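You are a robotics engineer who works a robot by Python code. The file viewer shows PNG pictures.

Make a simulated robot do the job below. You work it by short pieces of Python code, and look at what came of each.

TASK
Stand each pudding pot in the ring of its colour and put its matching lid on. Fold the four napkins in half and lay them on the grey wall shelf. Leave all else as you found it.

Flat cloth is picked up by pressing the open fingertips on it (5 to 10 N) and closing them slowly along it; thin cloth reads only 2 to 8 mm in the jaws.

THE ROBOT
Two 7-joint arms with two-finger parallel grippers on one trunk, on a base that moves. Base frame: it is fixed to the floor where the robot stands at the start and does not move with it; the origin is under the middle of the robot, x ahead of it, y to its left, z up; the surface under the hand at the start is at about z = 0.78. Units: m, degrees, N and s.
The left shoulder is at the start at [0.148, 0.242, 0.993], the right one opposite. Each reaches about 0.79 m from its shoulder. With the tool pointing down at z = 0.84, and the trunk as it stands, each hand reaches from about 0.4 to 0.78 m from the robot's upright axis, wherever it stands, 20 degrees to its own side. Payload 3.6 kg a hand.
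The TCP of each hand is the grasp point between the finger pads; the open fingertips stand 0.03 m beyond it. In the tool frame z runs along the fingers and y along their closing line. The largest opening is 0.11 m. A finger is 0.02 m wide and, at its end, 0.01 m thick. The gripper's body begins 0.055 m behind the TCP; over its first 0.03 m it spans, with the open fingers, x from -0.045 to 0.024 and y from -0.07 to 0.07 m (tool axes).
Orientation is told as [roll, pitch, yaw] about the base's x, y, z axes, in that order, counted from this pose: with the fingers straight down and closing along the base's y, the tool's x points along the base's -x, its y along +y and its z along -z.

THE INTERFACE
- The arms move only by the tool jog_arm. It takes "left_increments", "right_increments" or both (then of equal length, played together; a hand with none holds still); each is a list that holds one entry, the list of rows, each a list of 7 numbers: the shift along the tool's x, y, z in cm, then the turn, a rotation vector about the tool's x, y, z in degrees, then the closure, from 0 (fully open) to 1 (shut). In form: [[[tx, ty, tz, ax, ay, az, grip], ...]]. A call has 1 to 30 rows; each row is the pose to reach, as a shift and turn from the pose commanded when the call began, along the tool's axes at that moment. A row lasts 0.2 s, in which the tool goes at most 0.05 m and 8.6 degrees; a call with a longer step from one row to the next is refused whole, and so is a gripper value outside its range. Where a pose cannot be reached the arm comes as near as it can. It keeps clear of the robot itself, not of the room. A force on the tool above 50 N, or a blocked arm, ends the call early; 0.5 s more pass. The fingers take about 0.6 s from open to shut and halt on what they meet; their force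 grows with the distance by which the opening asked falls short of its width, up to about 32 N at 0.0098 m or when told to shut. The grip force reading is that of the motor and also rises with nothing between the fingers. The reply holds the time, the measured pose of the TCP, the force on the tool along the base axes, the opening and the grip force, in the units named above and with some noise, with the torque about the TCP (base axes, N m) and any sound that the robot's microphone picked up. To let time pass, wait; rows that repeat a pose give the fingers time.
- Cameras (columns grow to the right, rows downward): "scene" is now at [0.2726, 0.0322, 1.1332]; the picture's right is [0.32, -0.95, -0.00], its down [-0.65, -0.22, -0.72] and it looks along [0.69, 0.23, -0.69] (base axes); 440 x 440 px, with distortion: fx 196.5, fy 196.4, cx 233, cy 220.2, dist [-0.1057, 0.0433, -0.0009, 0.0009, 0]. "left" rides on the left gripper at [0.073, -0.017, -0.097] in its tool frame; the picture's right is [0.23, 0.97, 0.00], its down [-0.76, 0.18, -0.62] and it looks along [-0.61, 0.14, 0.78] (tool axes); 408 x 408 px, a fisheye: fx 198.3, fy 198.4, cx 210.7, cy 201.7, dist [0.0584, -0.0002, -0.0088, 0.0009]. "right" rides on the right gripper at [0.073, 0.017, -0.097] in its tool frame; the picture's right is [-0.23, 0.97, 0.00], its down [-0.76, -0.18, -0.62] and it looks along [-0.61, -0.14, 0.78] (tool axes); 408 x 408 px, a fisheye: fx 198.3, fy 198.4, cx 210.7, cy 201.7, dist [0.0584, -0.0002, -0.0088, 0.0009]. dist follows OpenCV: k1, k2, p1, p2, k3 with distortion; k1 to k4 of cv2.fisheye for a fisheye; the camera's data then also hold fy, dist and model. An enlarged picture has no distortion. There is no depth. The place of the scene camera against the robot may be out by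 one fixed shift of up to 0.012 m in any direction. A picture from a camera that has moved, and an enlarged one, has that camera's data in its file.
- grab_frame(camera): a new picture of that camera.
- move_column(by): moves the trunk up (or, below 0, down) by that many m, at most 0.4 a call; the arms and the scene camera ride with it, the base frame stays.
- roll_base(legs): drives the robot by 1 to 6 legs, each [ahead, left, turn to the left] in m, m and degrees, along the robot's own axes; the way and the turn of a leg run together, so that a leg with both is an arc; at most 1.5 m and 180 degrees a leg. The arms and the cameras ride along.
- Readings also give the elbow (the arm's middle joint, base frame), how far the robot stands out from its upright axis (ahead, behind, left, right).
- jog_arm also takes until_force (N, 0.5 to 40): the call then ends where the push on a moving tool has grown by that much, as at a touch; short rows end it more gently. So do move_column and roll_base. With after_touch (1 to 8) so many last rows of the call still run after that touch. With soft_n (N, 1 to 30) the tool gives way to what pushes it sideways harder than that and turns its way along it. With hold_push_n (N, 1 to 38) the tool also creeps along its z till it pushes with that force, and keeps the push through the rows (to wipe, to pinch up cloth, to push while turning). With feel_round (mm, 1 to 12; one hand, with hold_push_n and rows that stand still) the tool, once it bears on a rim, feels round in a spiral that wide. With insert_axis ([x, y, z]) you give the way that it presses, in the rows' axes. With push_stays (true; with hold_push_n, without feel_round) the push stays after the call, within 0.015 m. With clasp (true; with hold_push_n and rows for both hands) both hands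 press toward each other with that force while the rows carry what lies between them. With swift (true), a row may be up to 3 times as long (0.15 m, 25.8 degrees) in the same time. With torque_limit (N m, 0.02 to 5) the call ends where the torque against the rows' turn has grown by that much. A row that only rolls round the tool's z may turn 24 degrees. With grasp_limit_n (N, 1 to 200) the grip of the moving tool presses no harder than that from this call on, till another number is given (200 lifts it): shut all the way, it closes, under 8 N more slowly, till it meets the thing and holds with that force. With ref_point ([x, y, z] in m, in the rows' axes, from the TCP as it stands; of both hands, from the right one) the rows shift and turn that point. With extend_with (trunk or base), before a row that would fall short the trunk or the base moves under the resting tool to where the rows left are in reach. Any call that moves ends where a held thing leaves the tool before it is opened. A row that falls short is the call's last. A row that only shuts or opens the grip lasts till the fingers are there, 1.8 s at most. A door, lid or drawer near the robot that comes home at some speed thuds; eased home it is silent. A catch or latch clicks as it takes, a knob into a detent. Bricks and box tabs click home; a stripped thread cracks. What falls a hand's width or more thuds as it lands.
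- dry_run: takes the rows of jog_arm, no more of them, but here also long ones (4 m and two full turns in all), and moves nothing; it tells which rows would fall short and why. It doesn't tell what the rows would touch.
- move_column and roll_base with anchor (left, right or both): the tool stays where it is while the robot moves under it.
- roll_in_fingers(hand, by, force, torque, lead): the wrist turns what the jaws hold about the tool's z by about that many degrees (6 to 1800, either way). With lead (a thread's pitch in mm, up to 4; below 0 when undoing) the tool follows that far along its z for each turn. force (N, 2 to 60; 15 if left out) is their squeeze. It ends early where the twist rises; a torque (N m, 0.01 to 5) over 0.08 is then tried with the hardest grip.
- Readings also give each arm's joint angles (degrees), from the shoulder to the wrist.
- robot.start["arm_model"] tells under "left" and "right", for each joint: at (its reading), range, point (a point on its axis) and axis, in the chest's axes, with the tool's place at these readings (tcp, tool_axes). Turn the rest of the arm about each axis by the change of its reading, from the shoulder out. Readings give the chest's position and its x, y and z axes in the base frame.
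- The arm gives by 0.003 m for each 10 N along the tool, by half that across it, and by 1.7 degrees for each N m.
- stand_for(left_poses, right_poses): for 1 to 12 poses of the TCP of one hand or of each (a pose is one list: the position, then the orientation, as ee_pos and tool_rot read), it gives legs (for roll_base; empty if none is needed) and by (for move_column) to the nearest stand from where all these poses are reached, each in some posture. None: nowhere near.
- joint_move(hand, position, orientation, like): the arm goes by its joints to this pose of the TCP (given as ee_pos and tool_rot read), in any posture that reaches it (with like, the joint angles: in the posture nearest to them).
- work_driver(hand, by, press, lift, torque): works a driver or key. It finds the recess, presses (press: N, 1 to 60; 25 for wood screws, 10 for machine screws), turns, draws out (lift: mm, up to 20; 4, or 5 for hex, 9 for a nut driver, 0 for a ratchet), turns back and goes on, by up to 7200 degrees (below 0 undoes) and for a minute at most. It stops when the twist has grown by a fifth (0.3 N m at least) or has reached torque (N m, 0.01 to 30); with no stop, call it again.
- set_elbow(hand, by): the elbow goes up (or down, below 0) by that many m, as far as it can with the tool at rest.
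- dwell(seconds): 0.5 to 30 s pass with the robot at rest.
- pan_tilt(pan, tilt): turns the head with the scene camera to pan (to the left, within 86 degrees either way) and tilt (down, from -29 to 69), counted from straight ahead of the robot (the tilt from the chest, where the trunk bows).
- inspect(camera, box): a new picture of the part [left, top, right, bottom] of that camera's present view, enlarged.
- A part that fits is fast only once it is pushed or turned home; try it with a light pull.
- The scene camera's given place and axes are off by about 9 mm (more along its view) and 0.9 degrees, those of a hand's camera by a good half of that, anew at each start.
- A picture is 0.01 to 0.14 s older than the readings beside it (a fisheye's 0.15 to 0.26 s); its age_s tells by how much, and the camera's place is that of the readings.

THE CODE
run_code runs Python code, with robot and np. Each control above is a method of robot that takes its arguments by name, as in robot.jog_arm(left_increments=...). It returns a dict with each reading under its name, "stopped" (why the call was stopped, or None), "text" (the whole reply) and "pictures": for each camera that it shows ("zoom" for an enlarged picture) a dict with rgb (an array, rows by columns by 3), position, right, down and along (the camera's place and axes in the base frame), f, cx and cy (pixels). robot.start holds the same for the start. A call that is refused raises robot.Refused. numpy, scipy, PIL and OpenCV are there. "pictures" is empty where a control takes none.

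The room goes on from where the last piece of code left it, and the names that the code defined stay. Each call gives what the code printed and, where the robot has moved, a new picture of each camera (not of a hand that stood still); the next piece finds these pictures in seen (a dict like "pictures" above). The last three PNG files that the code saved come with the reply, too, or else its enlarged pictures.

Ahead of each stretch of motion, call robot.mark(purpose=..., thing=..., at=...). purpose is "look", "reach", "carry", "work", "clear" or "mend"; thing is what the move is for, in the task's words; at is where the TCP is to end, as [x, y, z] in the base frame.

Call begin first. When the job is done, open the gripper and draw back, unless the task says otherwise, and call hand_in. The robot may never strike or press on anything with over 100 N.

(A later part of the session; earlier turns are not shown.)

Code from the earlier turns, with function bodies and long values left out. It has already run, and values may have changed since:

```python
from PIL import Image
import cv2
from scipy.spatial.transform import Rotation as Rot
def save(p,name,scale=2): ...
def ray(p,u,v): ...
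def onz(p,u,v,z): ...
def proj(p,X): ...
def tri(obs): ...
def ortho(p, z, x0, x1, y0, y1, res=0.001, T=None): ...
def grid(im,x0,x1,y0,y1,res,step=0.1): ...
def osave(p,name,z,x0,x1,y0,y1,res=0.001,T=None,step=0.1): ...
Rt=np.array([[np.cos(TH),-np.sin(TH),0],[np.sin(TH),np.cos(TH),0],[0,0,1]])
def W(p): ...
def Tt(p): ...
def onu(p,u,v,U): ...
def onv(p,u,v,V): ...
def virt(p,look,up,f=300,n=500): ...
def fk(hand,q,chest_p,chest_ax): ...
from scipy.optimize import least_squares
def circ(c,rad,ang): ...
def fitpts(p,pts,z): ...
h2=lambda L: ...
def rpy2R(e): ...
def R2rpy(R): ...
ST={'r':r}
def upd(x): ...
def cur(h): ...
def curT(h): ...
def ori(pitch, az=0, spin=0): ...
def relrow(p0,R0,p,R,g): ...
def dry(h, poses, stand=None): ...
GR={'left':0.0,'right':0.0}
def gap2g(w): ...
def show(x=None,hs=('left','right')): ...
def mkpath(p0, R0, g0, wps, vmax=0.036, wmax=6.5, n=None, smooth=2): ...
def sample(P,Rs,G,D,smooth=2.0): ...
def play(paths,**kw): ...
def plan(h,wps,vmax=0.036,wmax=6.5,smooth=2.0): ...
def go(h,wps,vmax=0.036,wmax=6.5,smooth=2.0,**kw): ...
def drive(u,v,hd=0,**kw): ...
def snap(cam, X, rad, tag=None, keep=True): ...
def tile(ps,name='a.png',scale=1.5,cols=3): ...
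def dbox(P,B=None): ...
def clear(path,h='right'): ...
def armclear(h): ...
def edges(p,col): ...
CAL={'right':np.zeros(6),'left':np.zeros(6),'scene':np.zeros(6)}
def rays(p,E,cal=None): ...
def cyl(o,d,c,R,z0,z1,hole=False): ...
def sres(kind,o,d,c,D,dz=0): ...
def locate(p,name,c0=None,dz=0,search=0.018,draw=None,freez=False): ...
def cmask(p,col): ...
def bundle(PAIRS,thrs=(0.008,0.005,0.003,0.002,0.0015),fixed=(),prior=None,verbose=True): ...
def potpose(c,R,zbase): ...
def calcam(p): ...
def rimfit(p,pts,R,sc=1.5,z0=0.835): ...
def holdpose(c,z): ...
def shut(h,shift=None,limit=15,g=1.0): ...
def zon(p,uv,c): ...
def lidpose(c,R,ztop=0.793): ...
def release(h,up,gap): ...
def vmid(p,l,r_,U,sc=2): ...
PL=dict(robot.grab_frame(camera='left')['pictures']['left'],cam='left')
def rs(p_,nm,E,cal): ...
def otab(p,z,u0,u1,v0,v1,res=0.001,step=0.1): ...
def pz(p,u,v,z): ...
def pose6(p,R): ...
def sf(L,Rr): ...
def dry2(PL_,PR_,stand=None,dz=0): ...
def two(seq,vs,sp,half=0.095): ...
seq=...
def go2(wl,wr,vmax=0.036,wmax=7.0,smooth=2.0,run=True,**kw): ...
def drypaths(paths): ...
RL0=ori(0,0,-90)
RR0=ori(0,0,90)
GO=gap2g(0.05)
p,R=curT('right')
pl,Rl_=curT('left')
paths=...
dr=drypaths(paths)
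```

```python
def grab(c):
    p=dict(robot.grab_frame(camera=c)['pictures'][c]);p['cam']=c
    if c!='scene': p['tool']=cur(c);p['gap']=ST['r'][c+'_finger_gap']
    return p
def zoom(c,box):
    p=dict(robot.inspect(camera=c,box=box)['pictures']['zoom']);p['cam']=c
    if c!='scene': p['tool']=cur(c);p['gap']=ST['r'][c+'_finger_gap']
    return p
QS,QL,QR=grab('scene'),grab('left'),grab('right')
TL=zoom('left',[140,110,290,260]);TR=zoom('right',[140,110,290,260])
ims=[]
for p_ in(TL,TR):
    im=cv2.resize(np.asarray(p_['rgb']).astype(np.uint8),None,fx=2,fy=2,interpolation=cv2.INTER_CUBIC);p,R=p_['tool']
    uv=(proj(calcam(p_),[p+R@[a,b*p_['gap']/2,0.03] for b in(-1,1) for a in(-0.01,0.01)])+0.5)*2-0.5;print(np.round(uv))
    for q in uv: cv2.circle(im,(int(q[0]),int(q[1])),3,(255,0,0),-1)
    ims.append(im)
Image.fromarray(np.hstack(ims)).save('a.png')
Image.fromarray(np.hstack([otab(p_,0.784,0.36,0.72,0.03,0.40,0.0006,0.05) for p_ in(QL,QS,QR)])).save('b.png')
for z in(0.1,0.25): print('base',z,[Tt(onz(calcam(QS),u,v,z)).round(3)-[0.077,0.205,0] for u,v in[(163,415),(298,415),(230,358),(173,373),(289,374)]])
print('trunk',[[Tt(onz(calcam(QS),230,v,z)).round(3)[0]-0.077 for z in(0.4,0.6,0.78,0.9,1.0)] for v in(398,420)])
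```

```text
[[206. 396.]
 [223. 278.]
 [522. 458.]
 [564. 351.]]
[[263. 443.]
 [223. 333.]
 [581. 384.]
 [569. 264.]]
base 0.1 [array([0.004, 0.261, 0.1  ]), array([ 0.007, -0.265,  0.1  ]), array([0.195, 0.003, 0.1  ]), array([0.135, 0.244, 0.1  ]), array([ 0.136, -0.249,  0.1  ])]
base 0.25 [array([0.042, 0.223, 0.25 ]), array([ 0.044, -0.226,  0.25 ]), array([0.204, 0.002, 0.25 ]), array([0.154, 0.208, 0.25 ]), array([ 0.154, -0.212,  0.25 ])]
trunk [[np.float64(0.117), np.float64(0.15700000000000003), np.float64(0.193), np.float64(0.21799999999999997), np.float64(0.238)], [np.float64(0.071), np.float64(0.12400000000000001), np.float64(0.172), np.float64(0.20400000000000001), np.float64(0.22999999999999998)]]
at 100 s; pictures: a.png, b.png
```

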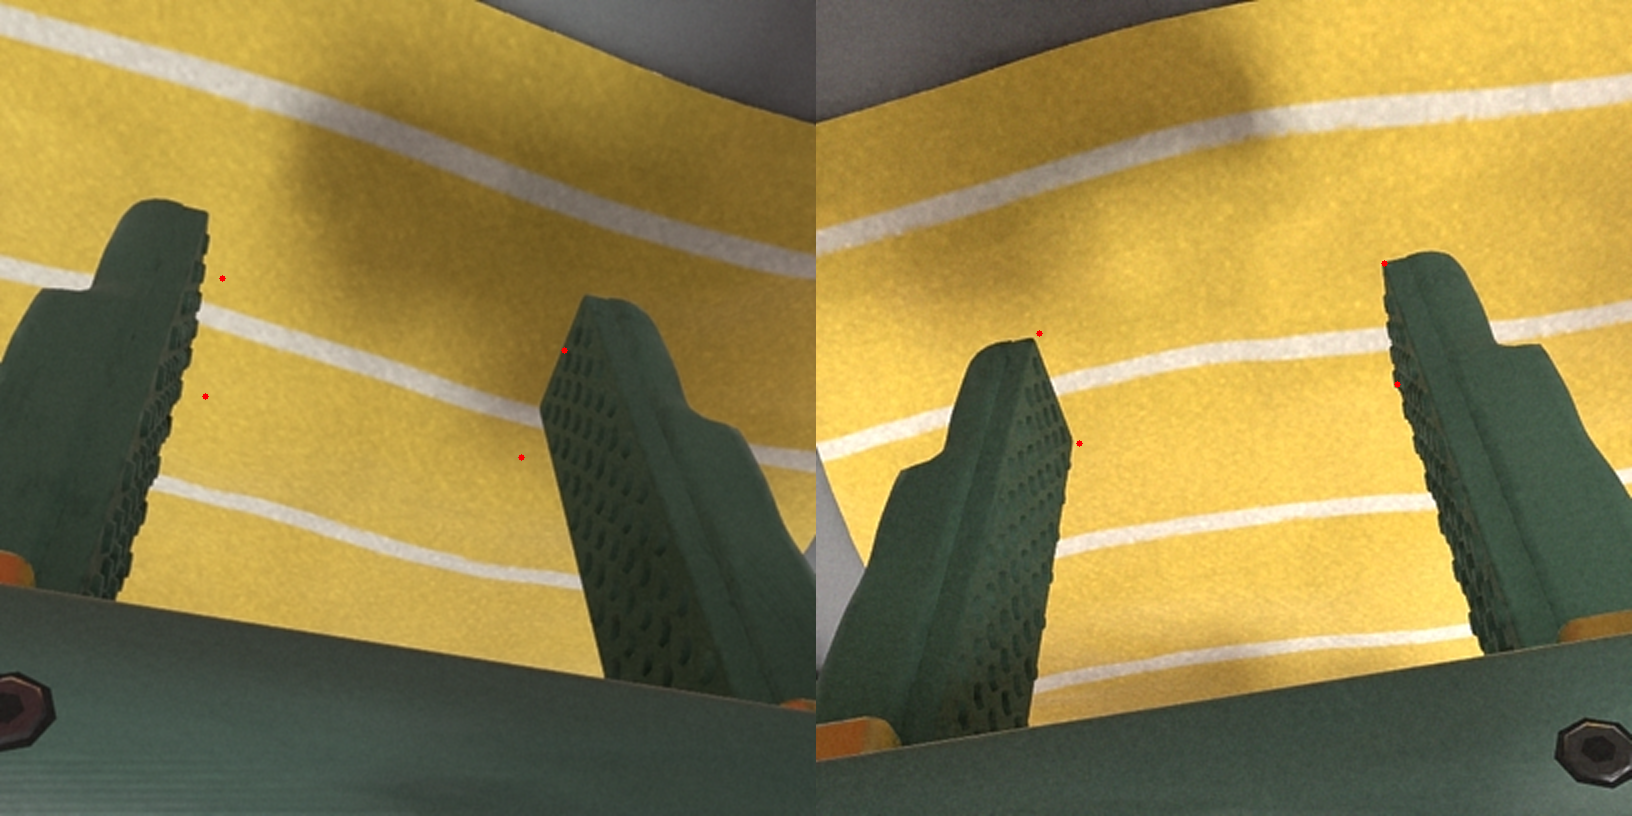

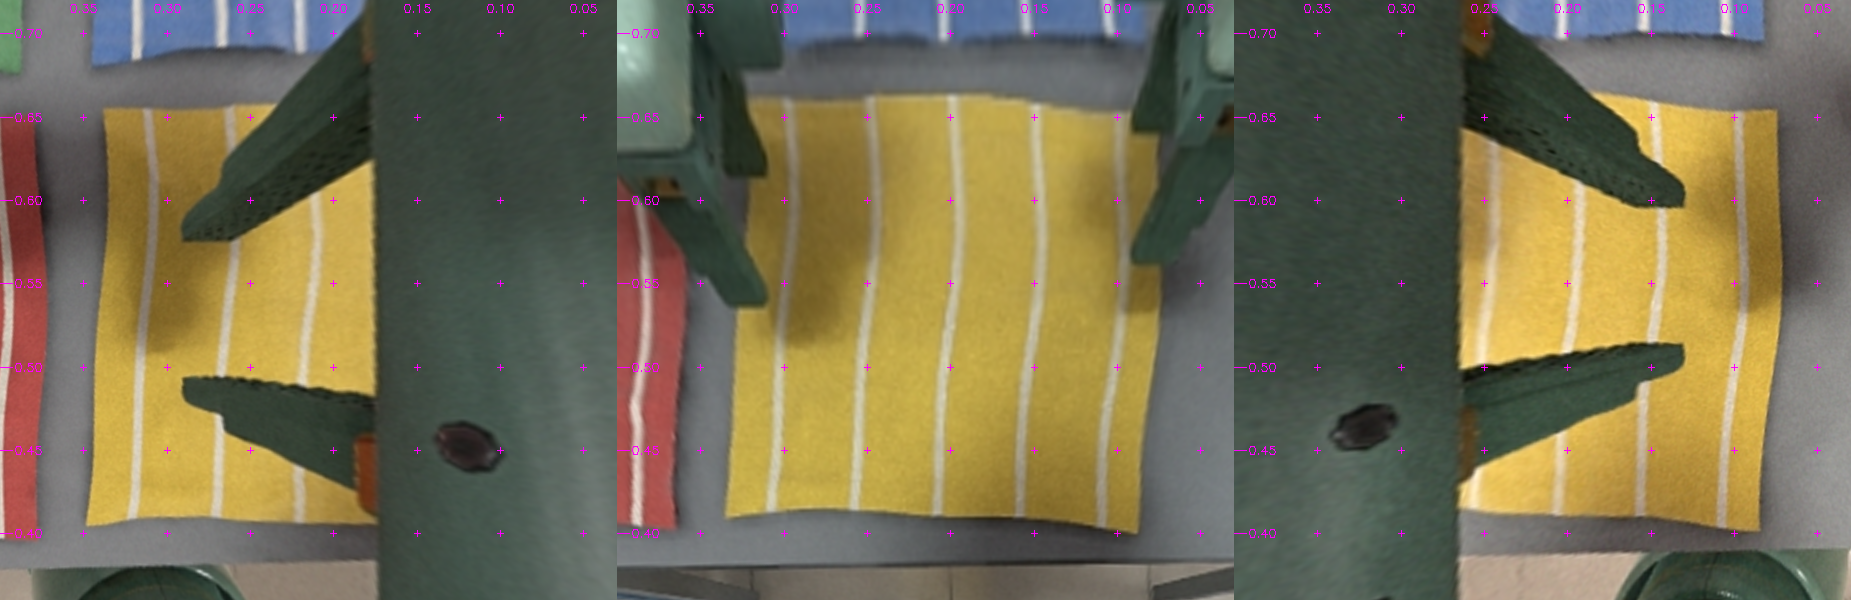

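```python
ptsL=[]
p,R=TL['tool'];gp=TL['gap']+0.001
for (a,b),uv in[((0.01,-1),(208,211)),((0.01,1),(586,296)),((-0.01,1),(540,408))]: ptsL.append((TL,p+R@[a,b*gp/2,0.03],(np.array(uv)+0.5)/2-0.5,0.0004))
for p_,seen_,true_ in[(QL,(0.655,0.338),(0.663,0.324)),(QL,(0.405,0.348),(0.409,0.335)),(PL,(0.395,0.332),(0.409,0.335)),(PL,(0.387,0.082),(0.401,0.087))]:
    ptsL.append((p_,W([*true_,0.784]),proj(p_,W([*seen_,0.784 if p_ is QL else 0.782]))[0],0.003))
def fl(c):
    CAL['left']=c;out=[]
    for p_,X,uv,s in ptsL:
        o,d=ray(calcam(p_),*uv);e=X-o;out+=list((e-d*(e@d))/s)
    return np.concatenate([out,c[:3]/0.005,c[3:]/0.008])
s=least_squares(fl,np.zeros(6),x_scale=0.001);CAL['left']=s.x;print(np.round(s.x[:3],4),np.round(np.degrees(s.x[3:]),2),np.round(s.fun,1))
Image.fromarray(np.hstack([otab(p_,0.784,0.36,0.72,0.03,0.40,0.0006,0.05) for p_ in(QL,QS,QR)])).save('b.png')
```

```text
[-0.0007  0.0053  0.0095] [-0.52  0.03  0.1 ] [ 0.7  0.6 -0.2 -0.8  0.7 -0.6 -0.1 -1.1  0.5  1.8 -0.1  1.4  0.1 -0.7
  0.2  0.5  0.6  0.1  0.9 -0.4  0.5 -0.1  1.1  1.9 -1.1  0.1  0.2]
at 100 s; pictures: b.png
```

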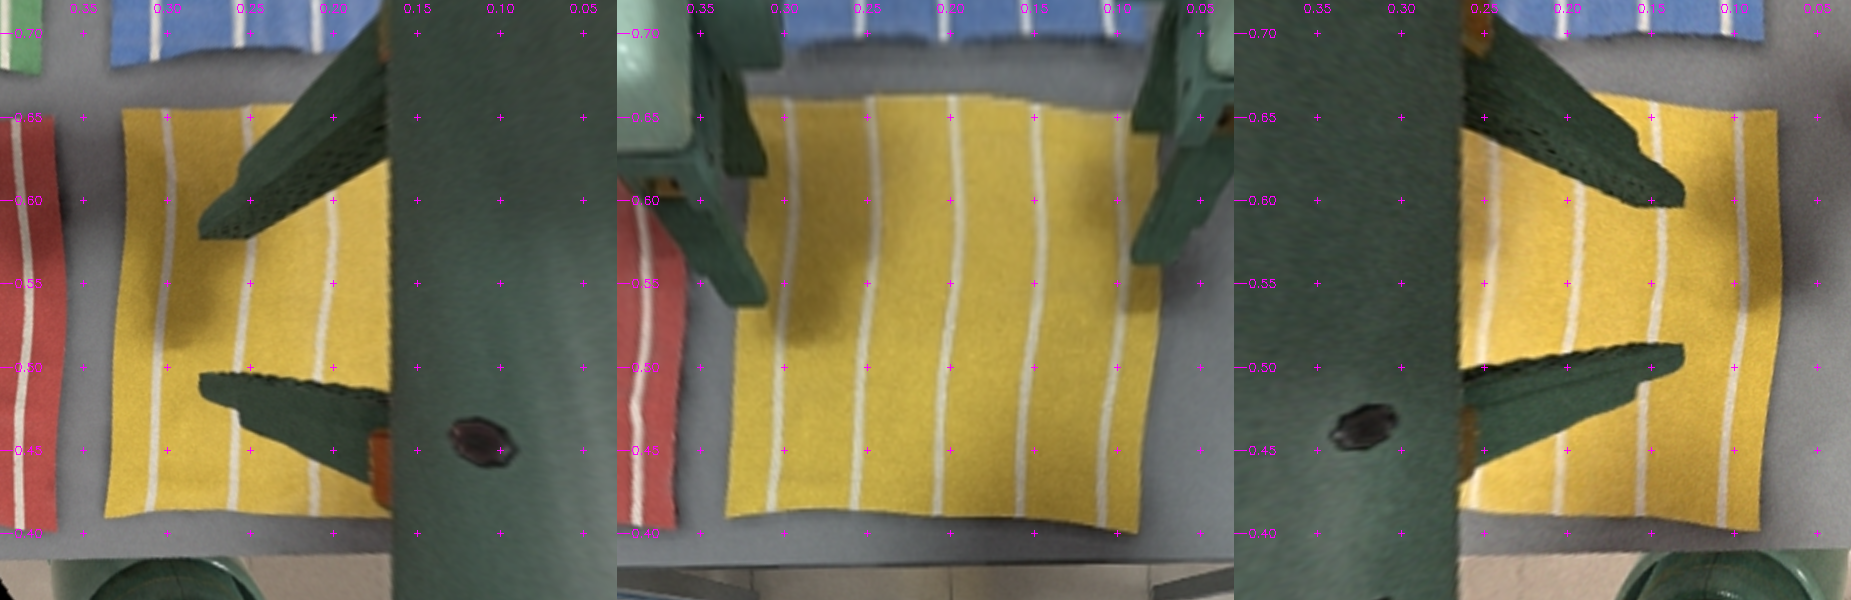

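```python
def pinch(nstill=6,nclose=10,push=7):
    g0=GR['left'];gs=[g0]*nstill+list(np.linspace(g0,1,nclose+1)[1:])+[1.0]*2
    rows=[[0,0,0,0,0,0,float(g)] for g in gs]
    x=upd(robot.jog_arm(left_increments=[rows],right_increments=[rows],hold_push_n=push,grasp_limit_n=200));GR['left']=GR['right']=1.0
    return x
gl=np.array([0.5345,0.300,0.821]);gr=np.array([0.529,0.100,0.821]);yaw=-1.6
RL=ori(0,yaw,-90);RR=ori(0,yaw,90)
go2([(gl+[0,0,0.015],RL,GO),(gl,RL,GO,0.012)],[(gr+[0,0,0.015],RR,GO),(gr,RR,GO,0.012)]);show()
robot.mark(purpose='work',thing='yellow napkin',at=list(W([0.529,0.10,0.812])))
x=pinch();show()
tile([zoom('left',[110,80,320,290]),zoom('scene',[130,150,330,350]),zoom('right',[110,80,320,290])])
```

```text
t 101.4 stopped None | base [0.077 0.205] 0.0 chest [0.204 0.204 1.005]
  left [0.5344 0.2999 0.821 ] rpyT [ -0.3   0.2 -91.6] F [-0.3 -0.4 -0.2] gap 0.0507 gf 0.0 elbow [0.5   0.586 1.031] q [118.2, 32.1, -95.3, 121.4, 127.4, -103.6, 29.8]
  right [0.529  0.0996 0.8211] rpyT [ 0.2 -0.1 88.6] F [ 0.1 -0.   0.4] gap 0.0503 gf 0.1 elbow [ 0.496 -0.188  1.012] q [113.8, 33.9, -90.5, 123.3, -122.0, 108.8, 145.7]
  >> left joints allow a turn about the tool's z of: [240.0, -190.0]
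  >> right joints allow a turn about the tool's z of: [50.0, -320.0]
t 106.6 stopped stopped in row 15 (left hand): the held thing left the tool; the commanded pose is now the measured one | base [0.077 0.205] 0.0 chest [0.204 0.204 1.004]
  left [0.5328 0.2992 0.8095] rpyT [ -0.2   0.3 -91.6] F [-1.2 -0.   1.3] gap 0.0041 gf 0.0 elbow [0.501 0.585 1.024] q [116.8, 31.8, -96.1, 121.7, 125.1, -102.8, 30.1]
  right [0.5293 0.1006 0.8143] rpyT [-0.3  0.2 88.4] F [ 1.3 -0.1  1.6] gap 0.0054 gf 1.2 elbow [ 0.497 -0.186  1.009] q [113.1, 33.6, -91.1, 123.3, -123.3, 108.4, 146.5]
  >> left joints allow a turn about the tool's z of: [240.0, -190.0]
  >> right joints allow a turn about the tool's z of: [50.0, -330.0]
  >> stopped in row 15 (left hand): the held thing left the tool; the commanded pose is now the measured one
at 107 s; pictures: scene, right, left, a.png
```

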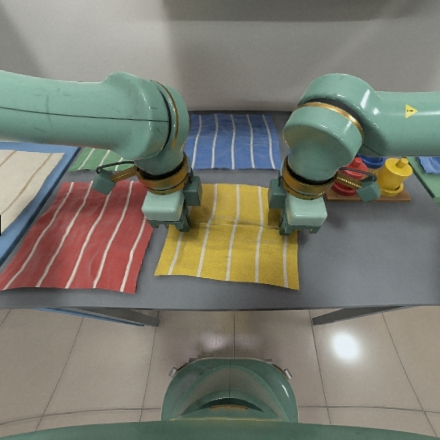

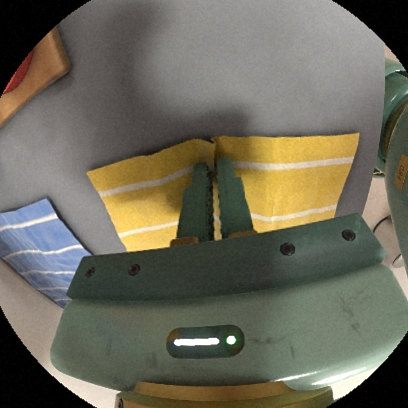

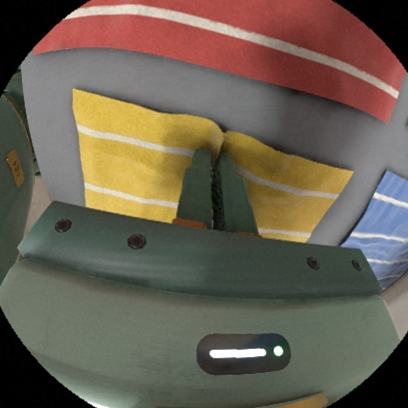

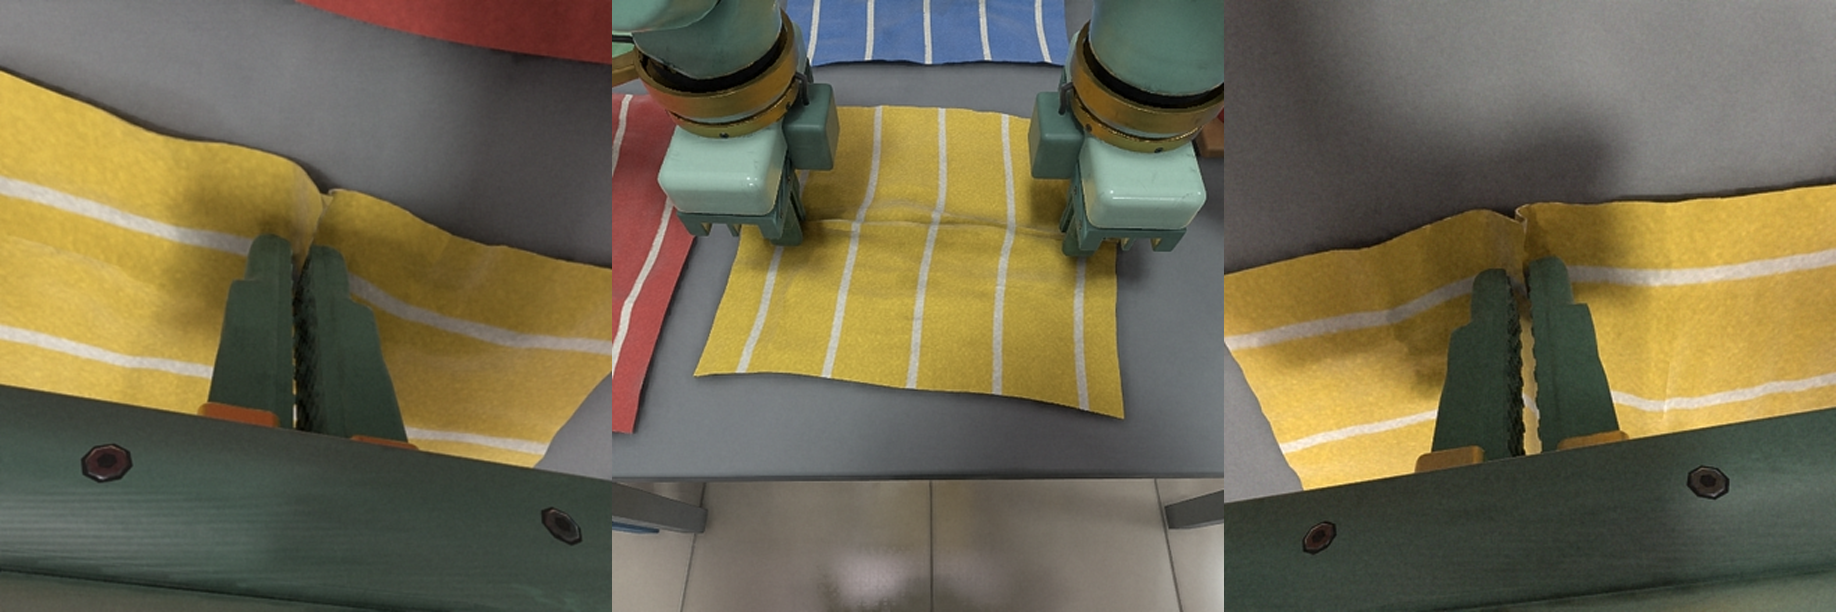

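```python
rows=[[0,0,0,0,0,0,1.0]]*3
x=upd(robot.jog_arm(left_increments=[rows],right_increments=[rows]));show()
QS,QL,QR=grab('scene'),grab('left'),grab('right')
tile([zoom('left',[180,110,260,190]),zoom('scene',[170,180,300,260]),zoom('right',[175,115,255,195])])
Image.fromarray(np.hstack([otab(p_,0.784,0.36,0.72,0.03,0.40,0.0006,0.05) for p_ in(QL,QS,QR)])).save('b.png')
```

```text
t 107.5 stopped None | base [0.077 0.205] 0.0 chest [0.204 0.204 1.005]
  left [0.5331 0.2992 0.8095] rpyT [ -0.2   0.3 -91.6] F [-1.4 -0.4  0.9] gap 0.0017 gf 32.0 elbow [0.501 0.585 1.024] q [116.8, 31.8, -96.1, 121.6, 125.2, -102.8, 30.0]
  right [0.5292 0.1007 0.8143] rpyT [-0.3  0.1 88.4] F [0.9 0.  1.4] gap 0.002 gf 32.1 elbow [ 0.497 -0.186  1.009] q [113.1, 33.6, -91.1, 123.4, -123.3, 108.4, 146.5]
  >> left joints allow a turn about the tool's z of: [240.0, -190.0]
  >> right joints allow a turn about the tool's z of: [50.0, -330.0]
at 108 s; pictures: scene, right, a.png, b.png
```

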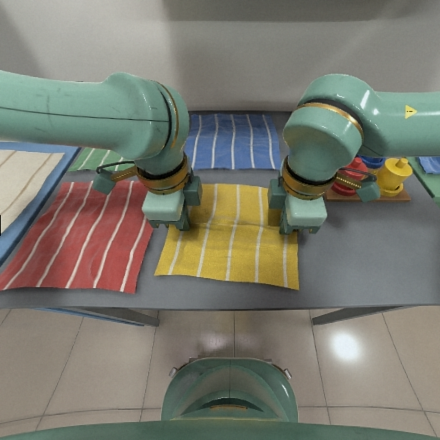

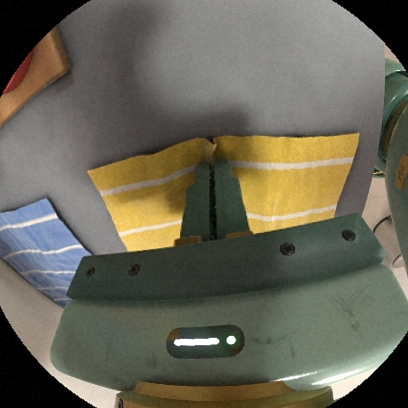

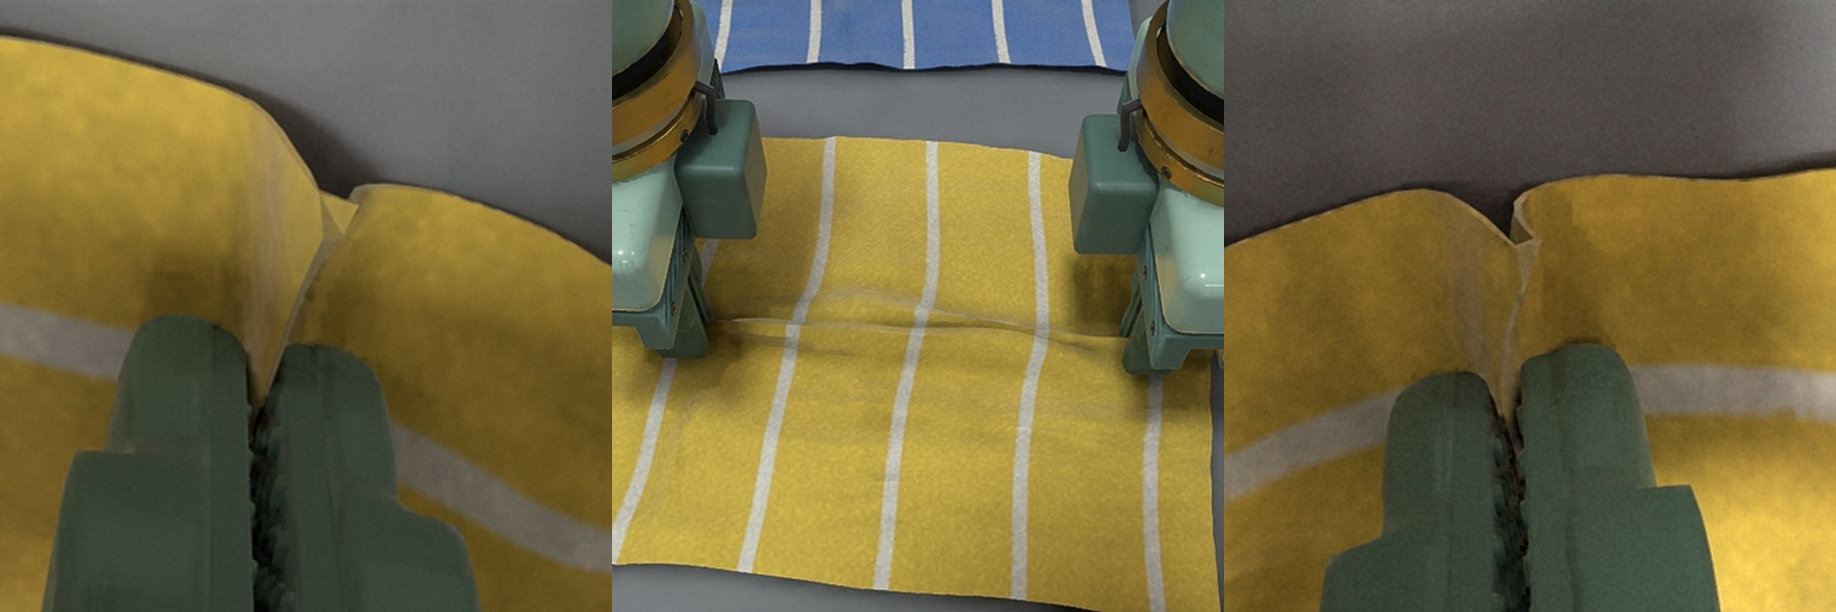

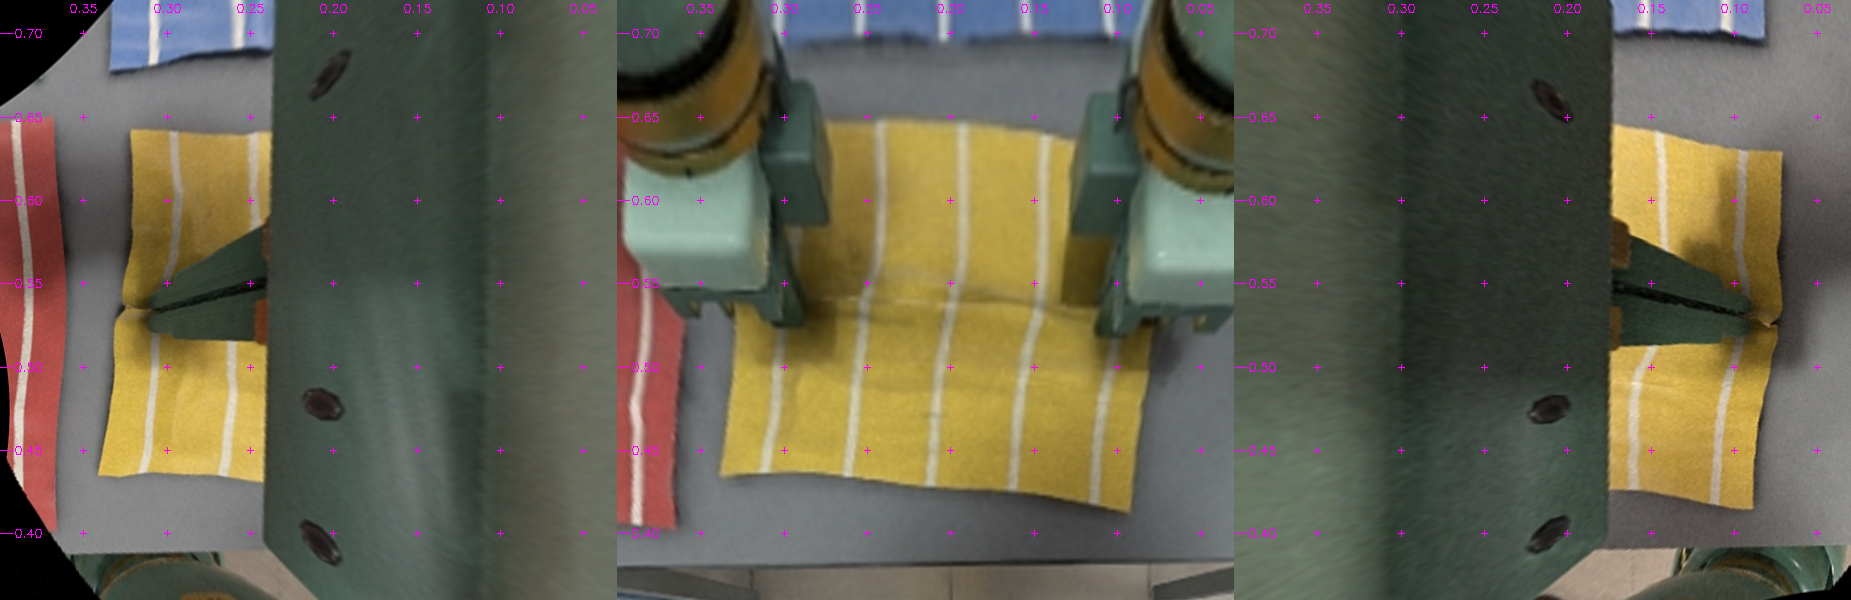

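```python
pl,_=curT('left');pr,_=curT('right')
robot.mark(purpose='work',thing='yellow napkin',at=list(W([0.53,0.10,0.96])))
x=go2([([pl[0],pl[1],0.84],RL,1.0,0.012),([0.535,0.300,0.96],RL0,1.0,0.025)],[([pr[0],pr[1],0.843],RR,1.0,0.012),([0.535,0.100,0.963],RR0,1.0,0.025)]);show()
tile([zoom('left',[110,60,320,270]),zoom('scene',[130,100,330,300]),zoom('right',[110,60,320,270])])
```

```text
t 110.0 stopped None | base [0.077 0.205] 0.0 chest [0.204 0.204 1.004]
  left [0.5351 0.2997 0.9595] rpyT [ -0.1  -0.1 -90.3] F [-0.3 -0.9 -0.5] gap 0.0017 gf 32.3 elbow [0.473 0.582 1.126] q [138.1, 31.3, -91.6, 113.9, 153.3, -112.3, 29.4]
  right [0.5352 0.1    0.9626] rpyT [-0.1 -0.1 90. ] F [0.  0.1 0.3] gap 0.002 gf 32.5 elbow [ 0.483 -0.18   1.097] q [130.7, 32.1, -82.5, 114.2, -109.5, 122.7, 132.4]
  >> left joints allow a turn about the tool's z of: [230.0, -170.0]
  >> right joints allow a turn about the tool's z of: [60.0, -300.0]
at 111 s; pictures: scene, right, left, a.png
```

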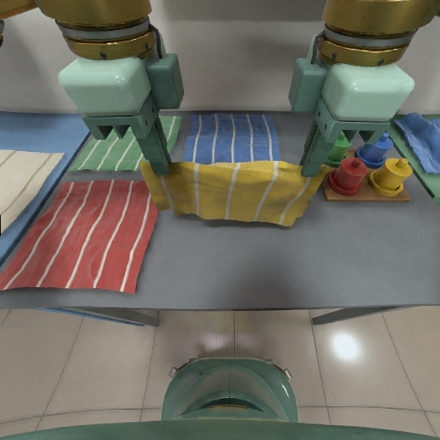

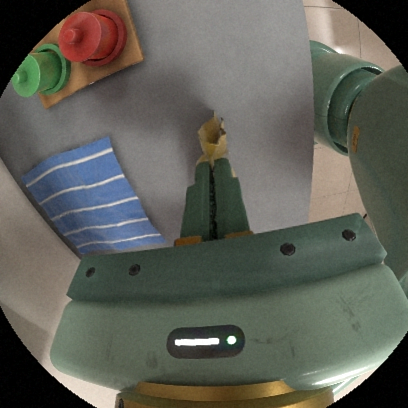

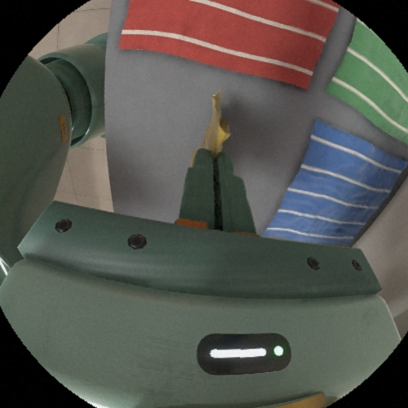

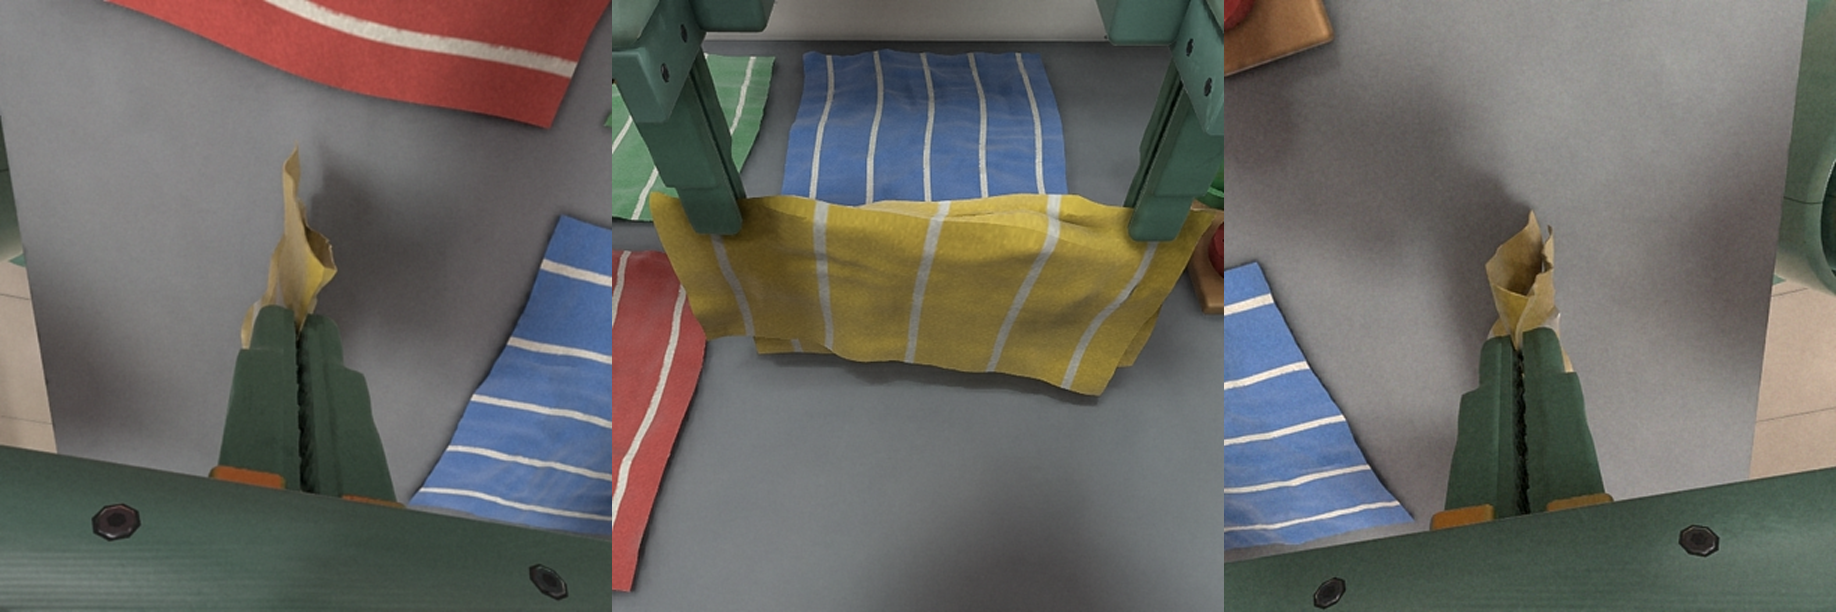

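```python
def oface(p,U,z0,z1,v0,v1,res=0.0005):
    T=lambda P:W(np.stack([np.full(len(P),U),P[:,1],P[:,0]],1))
    return grid(ortho(calcam(p),0,z0,z1,v0,v1,res,T),z0,z1,v0,v1,res,0.05)
Hs=zoom('scene',[130,100,330,300])
Image.fromarray(oface(Hs,0.532,0.78,0.98,0.03,0.37,0.0004)).save('a.png')
robot.mark(purpose='carry',thing='yellow napkin',at=list(W([0.85,0.105,1.17])))
x=upd(robot.move_column(by=0.32));show();print(x['chest axes'],x['trunk travel left (down, up)'],x['stands out'],x['head pan, tilt'])
```

```text
t 115.4 stopped None | base [0.077 0.205] 0.0 chest [0.095 0.204 1.325]
  left [0.5356 0.3005 1.2785] rpyT [ -0.1   0.  -89.9] F [-0.1 -0.6 -0.3] gap 0.0017 gf 32.1 elbow [0.385 0.547 1.445] q [118.1, 24.3, -98.4, 89.5, 149.9, -113.1, 11.4]
  right [0.5355 0.0996 1.2818] rpyT [-0.3 -0.1 90. ] F [-0.   0.3  0. ] gap 0.002 gf 32.2 elbow [ 0.387 -0.147  1.433] q [115.2, 25.6, -93.8, 90.0, -109.7, 117.6, 115.0]
[[0.9482, 0.3132, -0.0531], [-0.3136, 0.9495, 0.0], [0.0504, 0.0166, 0.9986]] [-0.438, 0.325] [0.52, 0.32, 0.41, 0.42] [0.0, 58.1]
at 116 s; pictures: scene, right, left, a.png
```

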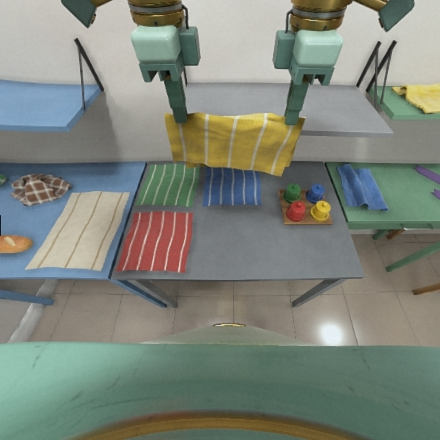

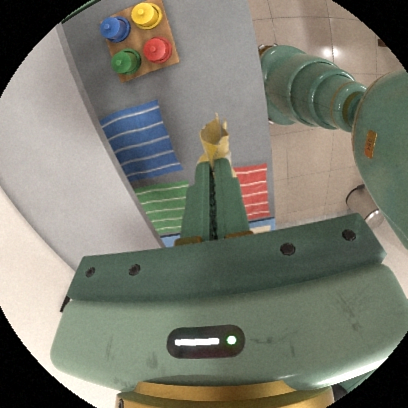

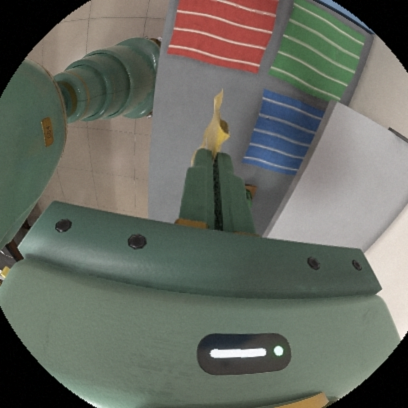

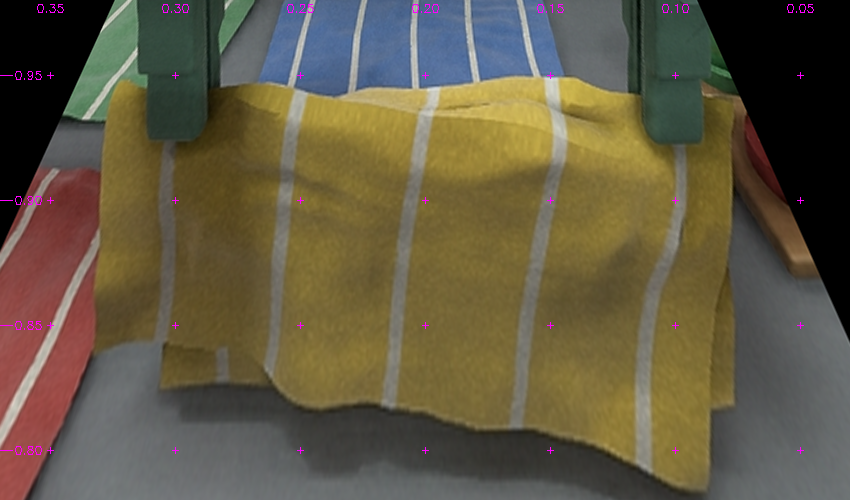

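```python
QS,QL,QR=grab('scene'),grab('left'),grab('right')
ZS=1.139
Image.fromarray(np.hstack([otab(p_,ZS,0.6,1.05,-0.33,0.45,0.0012,0.1) for p_ in(QL,QS,QR)])).save('a.png')
def oside(p,V,u0,u1,z0,z1,res=0.002):
    T=lambda P:W(np.stack([-P[:,1],np.full(len(P),V),P[:,0]],1))
    return grid(ortho(calcam(p),0,z0,z1,-u1,-u0,res,T),z0,z1,-u1,-u0,res,0.1)
Image.fromarray(np.hstack([oside(p_,0.205,-0.2,0.7,0.0,1.35) for p_ in(QL,QR)])).save('b.png')
print('shelf left back',Tt(tri([(calcam(QS),188,84),(calcam(QL),329,102)])[0]),'left front',Tt(tri([(calcam(QL),271,247),(calcam(QR),163,245)])[0]))
```

```text
shelf left back [0.59387337 0.32745895 1.27709932] left front [0.62572508 0.20218798 1.22898306]
at 116 s; pictures: a.png, b.png
```

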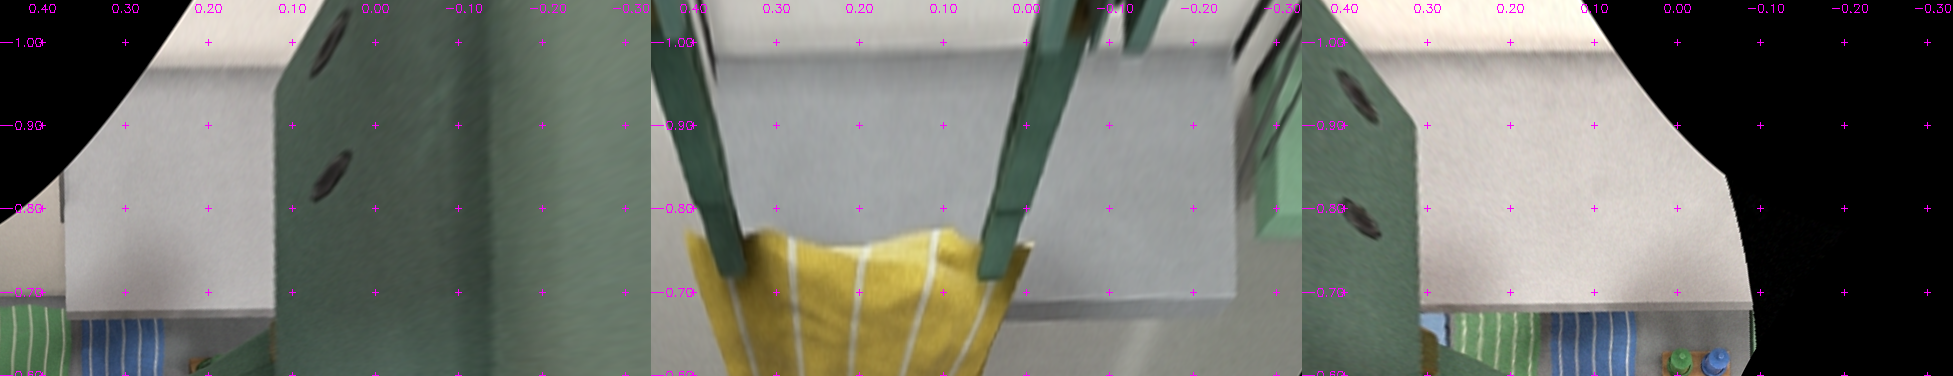

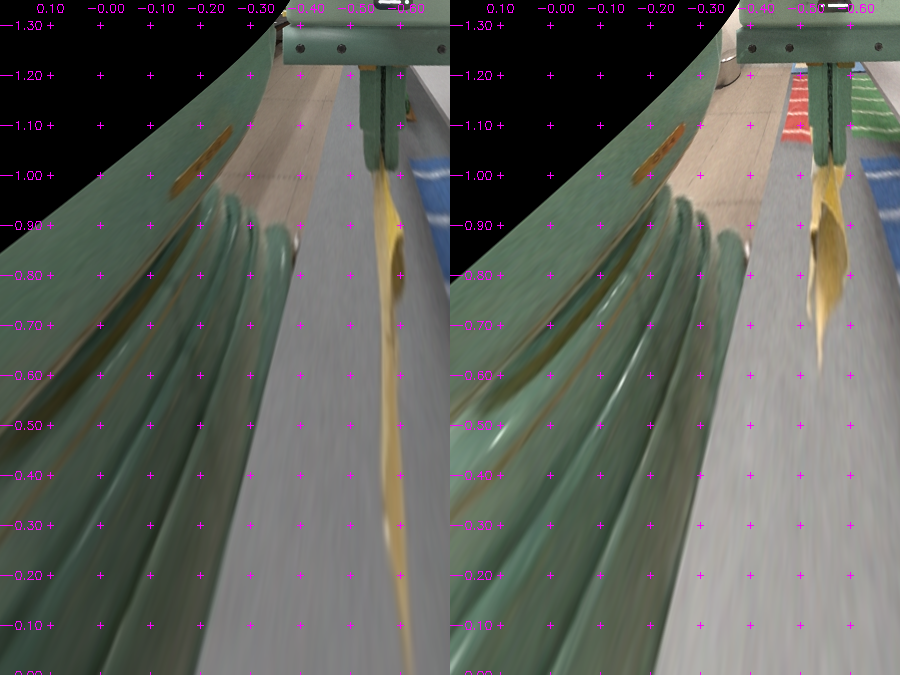

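```python
ims=[]
for p_ in(QL,QR):
    q=calcam(p_);V=virt(q,W([0.1,0.205,0.6])-q['position'],[0,0,1],f=700,n=700);im=V['rgb'].copy()
    for z,col in((0.55,(255,0,0)),(0.76,(255,255,0)),(0.95,(0,0,255))):
        for rad in(0.1,0.15):
            uv=proj(V,W(circ([0.077,0.205,z],rad,np.linspace(0,6.3,60))));cv2.polylines(im,[uv.astype(np.int32)],False,col,1)
    ims.append(im)
Image.fromarray(np.hstack(ims)).save('a.png')
```

```text
at 116 s; pictures: a.png
```

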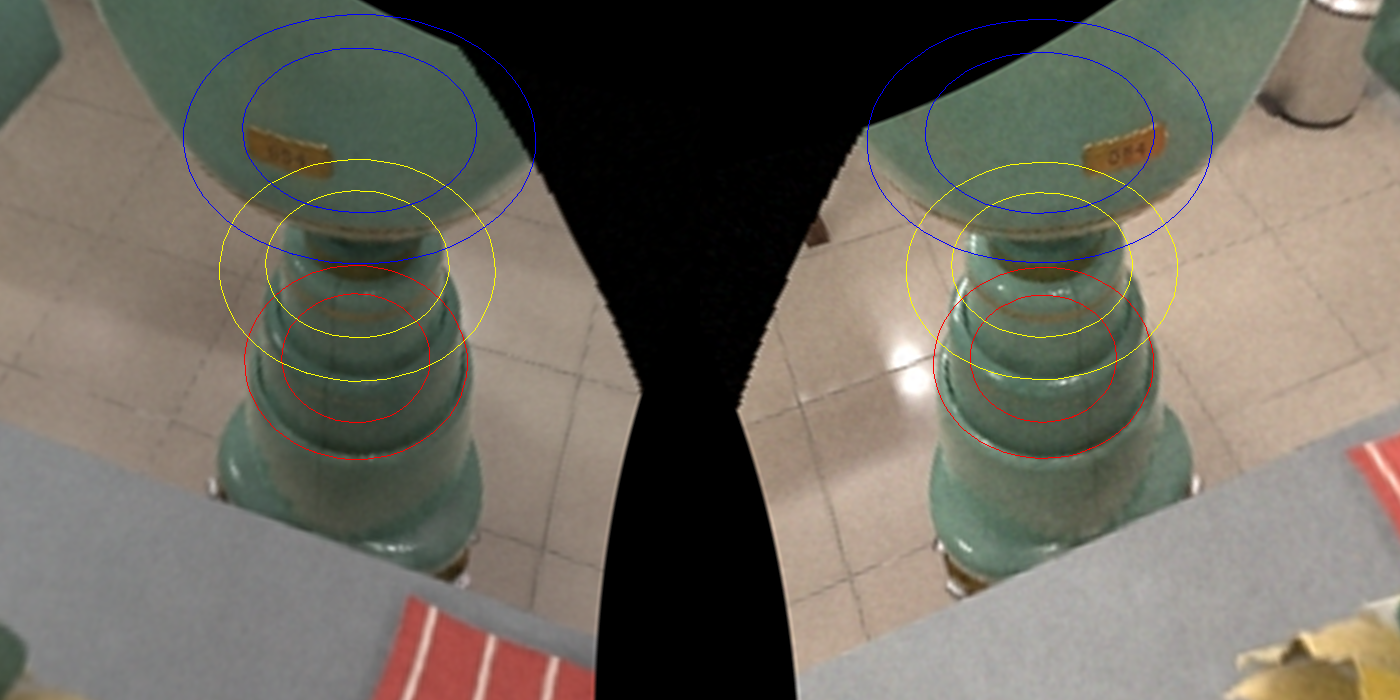

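```python
drive(0.205,0.21,0);show()
upd(robot.pan_tilt(pan=0,tilt=35))
def tipw(seq,vc,half=0.10,yaw=0,dzr=0.003):
    # seq: (tip u, tip height over the shelf, pitch, grip[, vmax])
    L=[];Rr=[]
    for s in seq:
        u,hh,pit,g=s[:4]
        for out,sp,sg,dz in((L,-90,1,0),(Rr,90,-1,dzr)):
            R=ori(pit,yaw,sp);tip=np.array([u-sg*half*np.sin(np.radians(yaw)),vc+sg*half,ZS+hh+dz])
            out.append((tip-0.03*R[:,2],R,g)+tuple(s[4:]))
    return L,Rr
paths=go2(*tipw([(0.70,0.15,12,1.0),(0.85,0.15,40,1.0),(0.953,0.125,45,1.0,0.025)],0.21),vmax=0.03,run=False)
dr=drypaths(paths);print(dr,clear(paths['left'],'left'),clear(paths['right']))
if 'every row' in dr:
    play(paths);show();print(armclear('left'),armclear('right'))
    tile([zoom('left',[90,60,320,290]),zoom('scene',[160,130,300,270]),zoom('right',[110,60,340,290])])
```

```text
t 118.9 stopped None | base [0.205 0.209] -0.1 chest [0.225 0.209 1.325]
  left [0.6646 0.3052 1.2797] rpyT [ -0.1   0.  -89.9] F [-0.3 -0.4 -0.6] gap 0.0017 gf 32.0 elbow [0.515 0.551 1.446] q [118.2, 24.2, -98.4, 89.4, 150.0, -113.1, 11.4]
  right [0.6648 0.1048 1.283 ] rpyT [ 0.1 -0.1 90. ] F [-0.1  0.3  0.1] gap 0.002 gf 31.9 elbow [ 0.517 -0.142  1.434] q [115.3, 25.5, -93.9, 89.6, -109.5, 117.9, 114.6]
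every row is in reach {'n': 13, 'wrist_shelf': np.float64(0.235), 'cam_shelf': np.float64(0.185), 'cam_wall': np.float64(0.091)} {'n': 13, 'wrist_shelf': np.float64(0.238), 'cam_shelf': np.float64(0.188), 'cam_wall': np.float64(0.091)}
t 123.4 stopped None | base [0.205 0.209] -0.1 chest [0.225 0.209 1.325]
  left [0.9318 0.3103 1.2851] rpyT [ 45.1  -0.1 -90. ] F [-0.6 -0.1 -0.8] gap 0.0017 gf 32.2 elbow [0.554 0.462 1.373] q [101.8, 7.4, -87.3, 44.7, 85.4, -75.1, -26.4]
  right [0.9322 0.1106 1.2878] rpyT [-44.9   0.2  89.8] F [-1.2 -1.6  0.1] gap 0.0017 gf 31.6 elbow [ 0.552 -0.036  1.38 ] q [103.3, 5.9, -90.3, 42.5, -133.0, 73.9, 111.5]
  >> left joints allow a turn about the tool's z of: [140.0, -200.0]
  >> right joints allow a turn about the tool's z of: [70.0, -290.0]
0.208 0.215
at 124 s; pictures: scene, right, left, a.png
```

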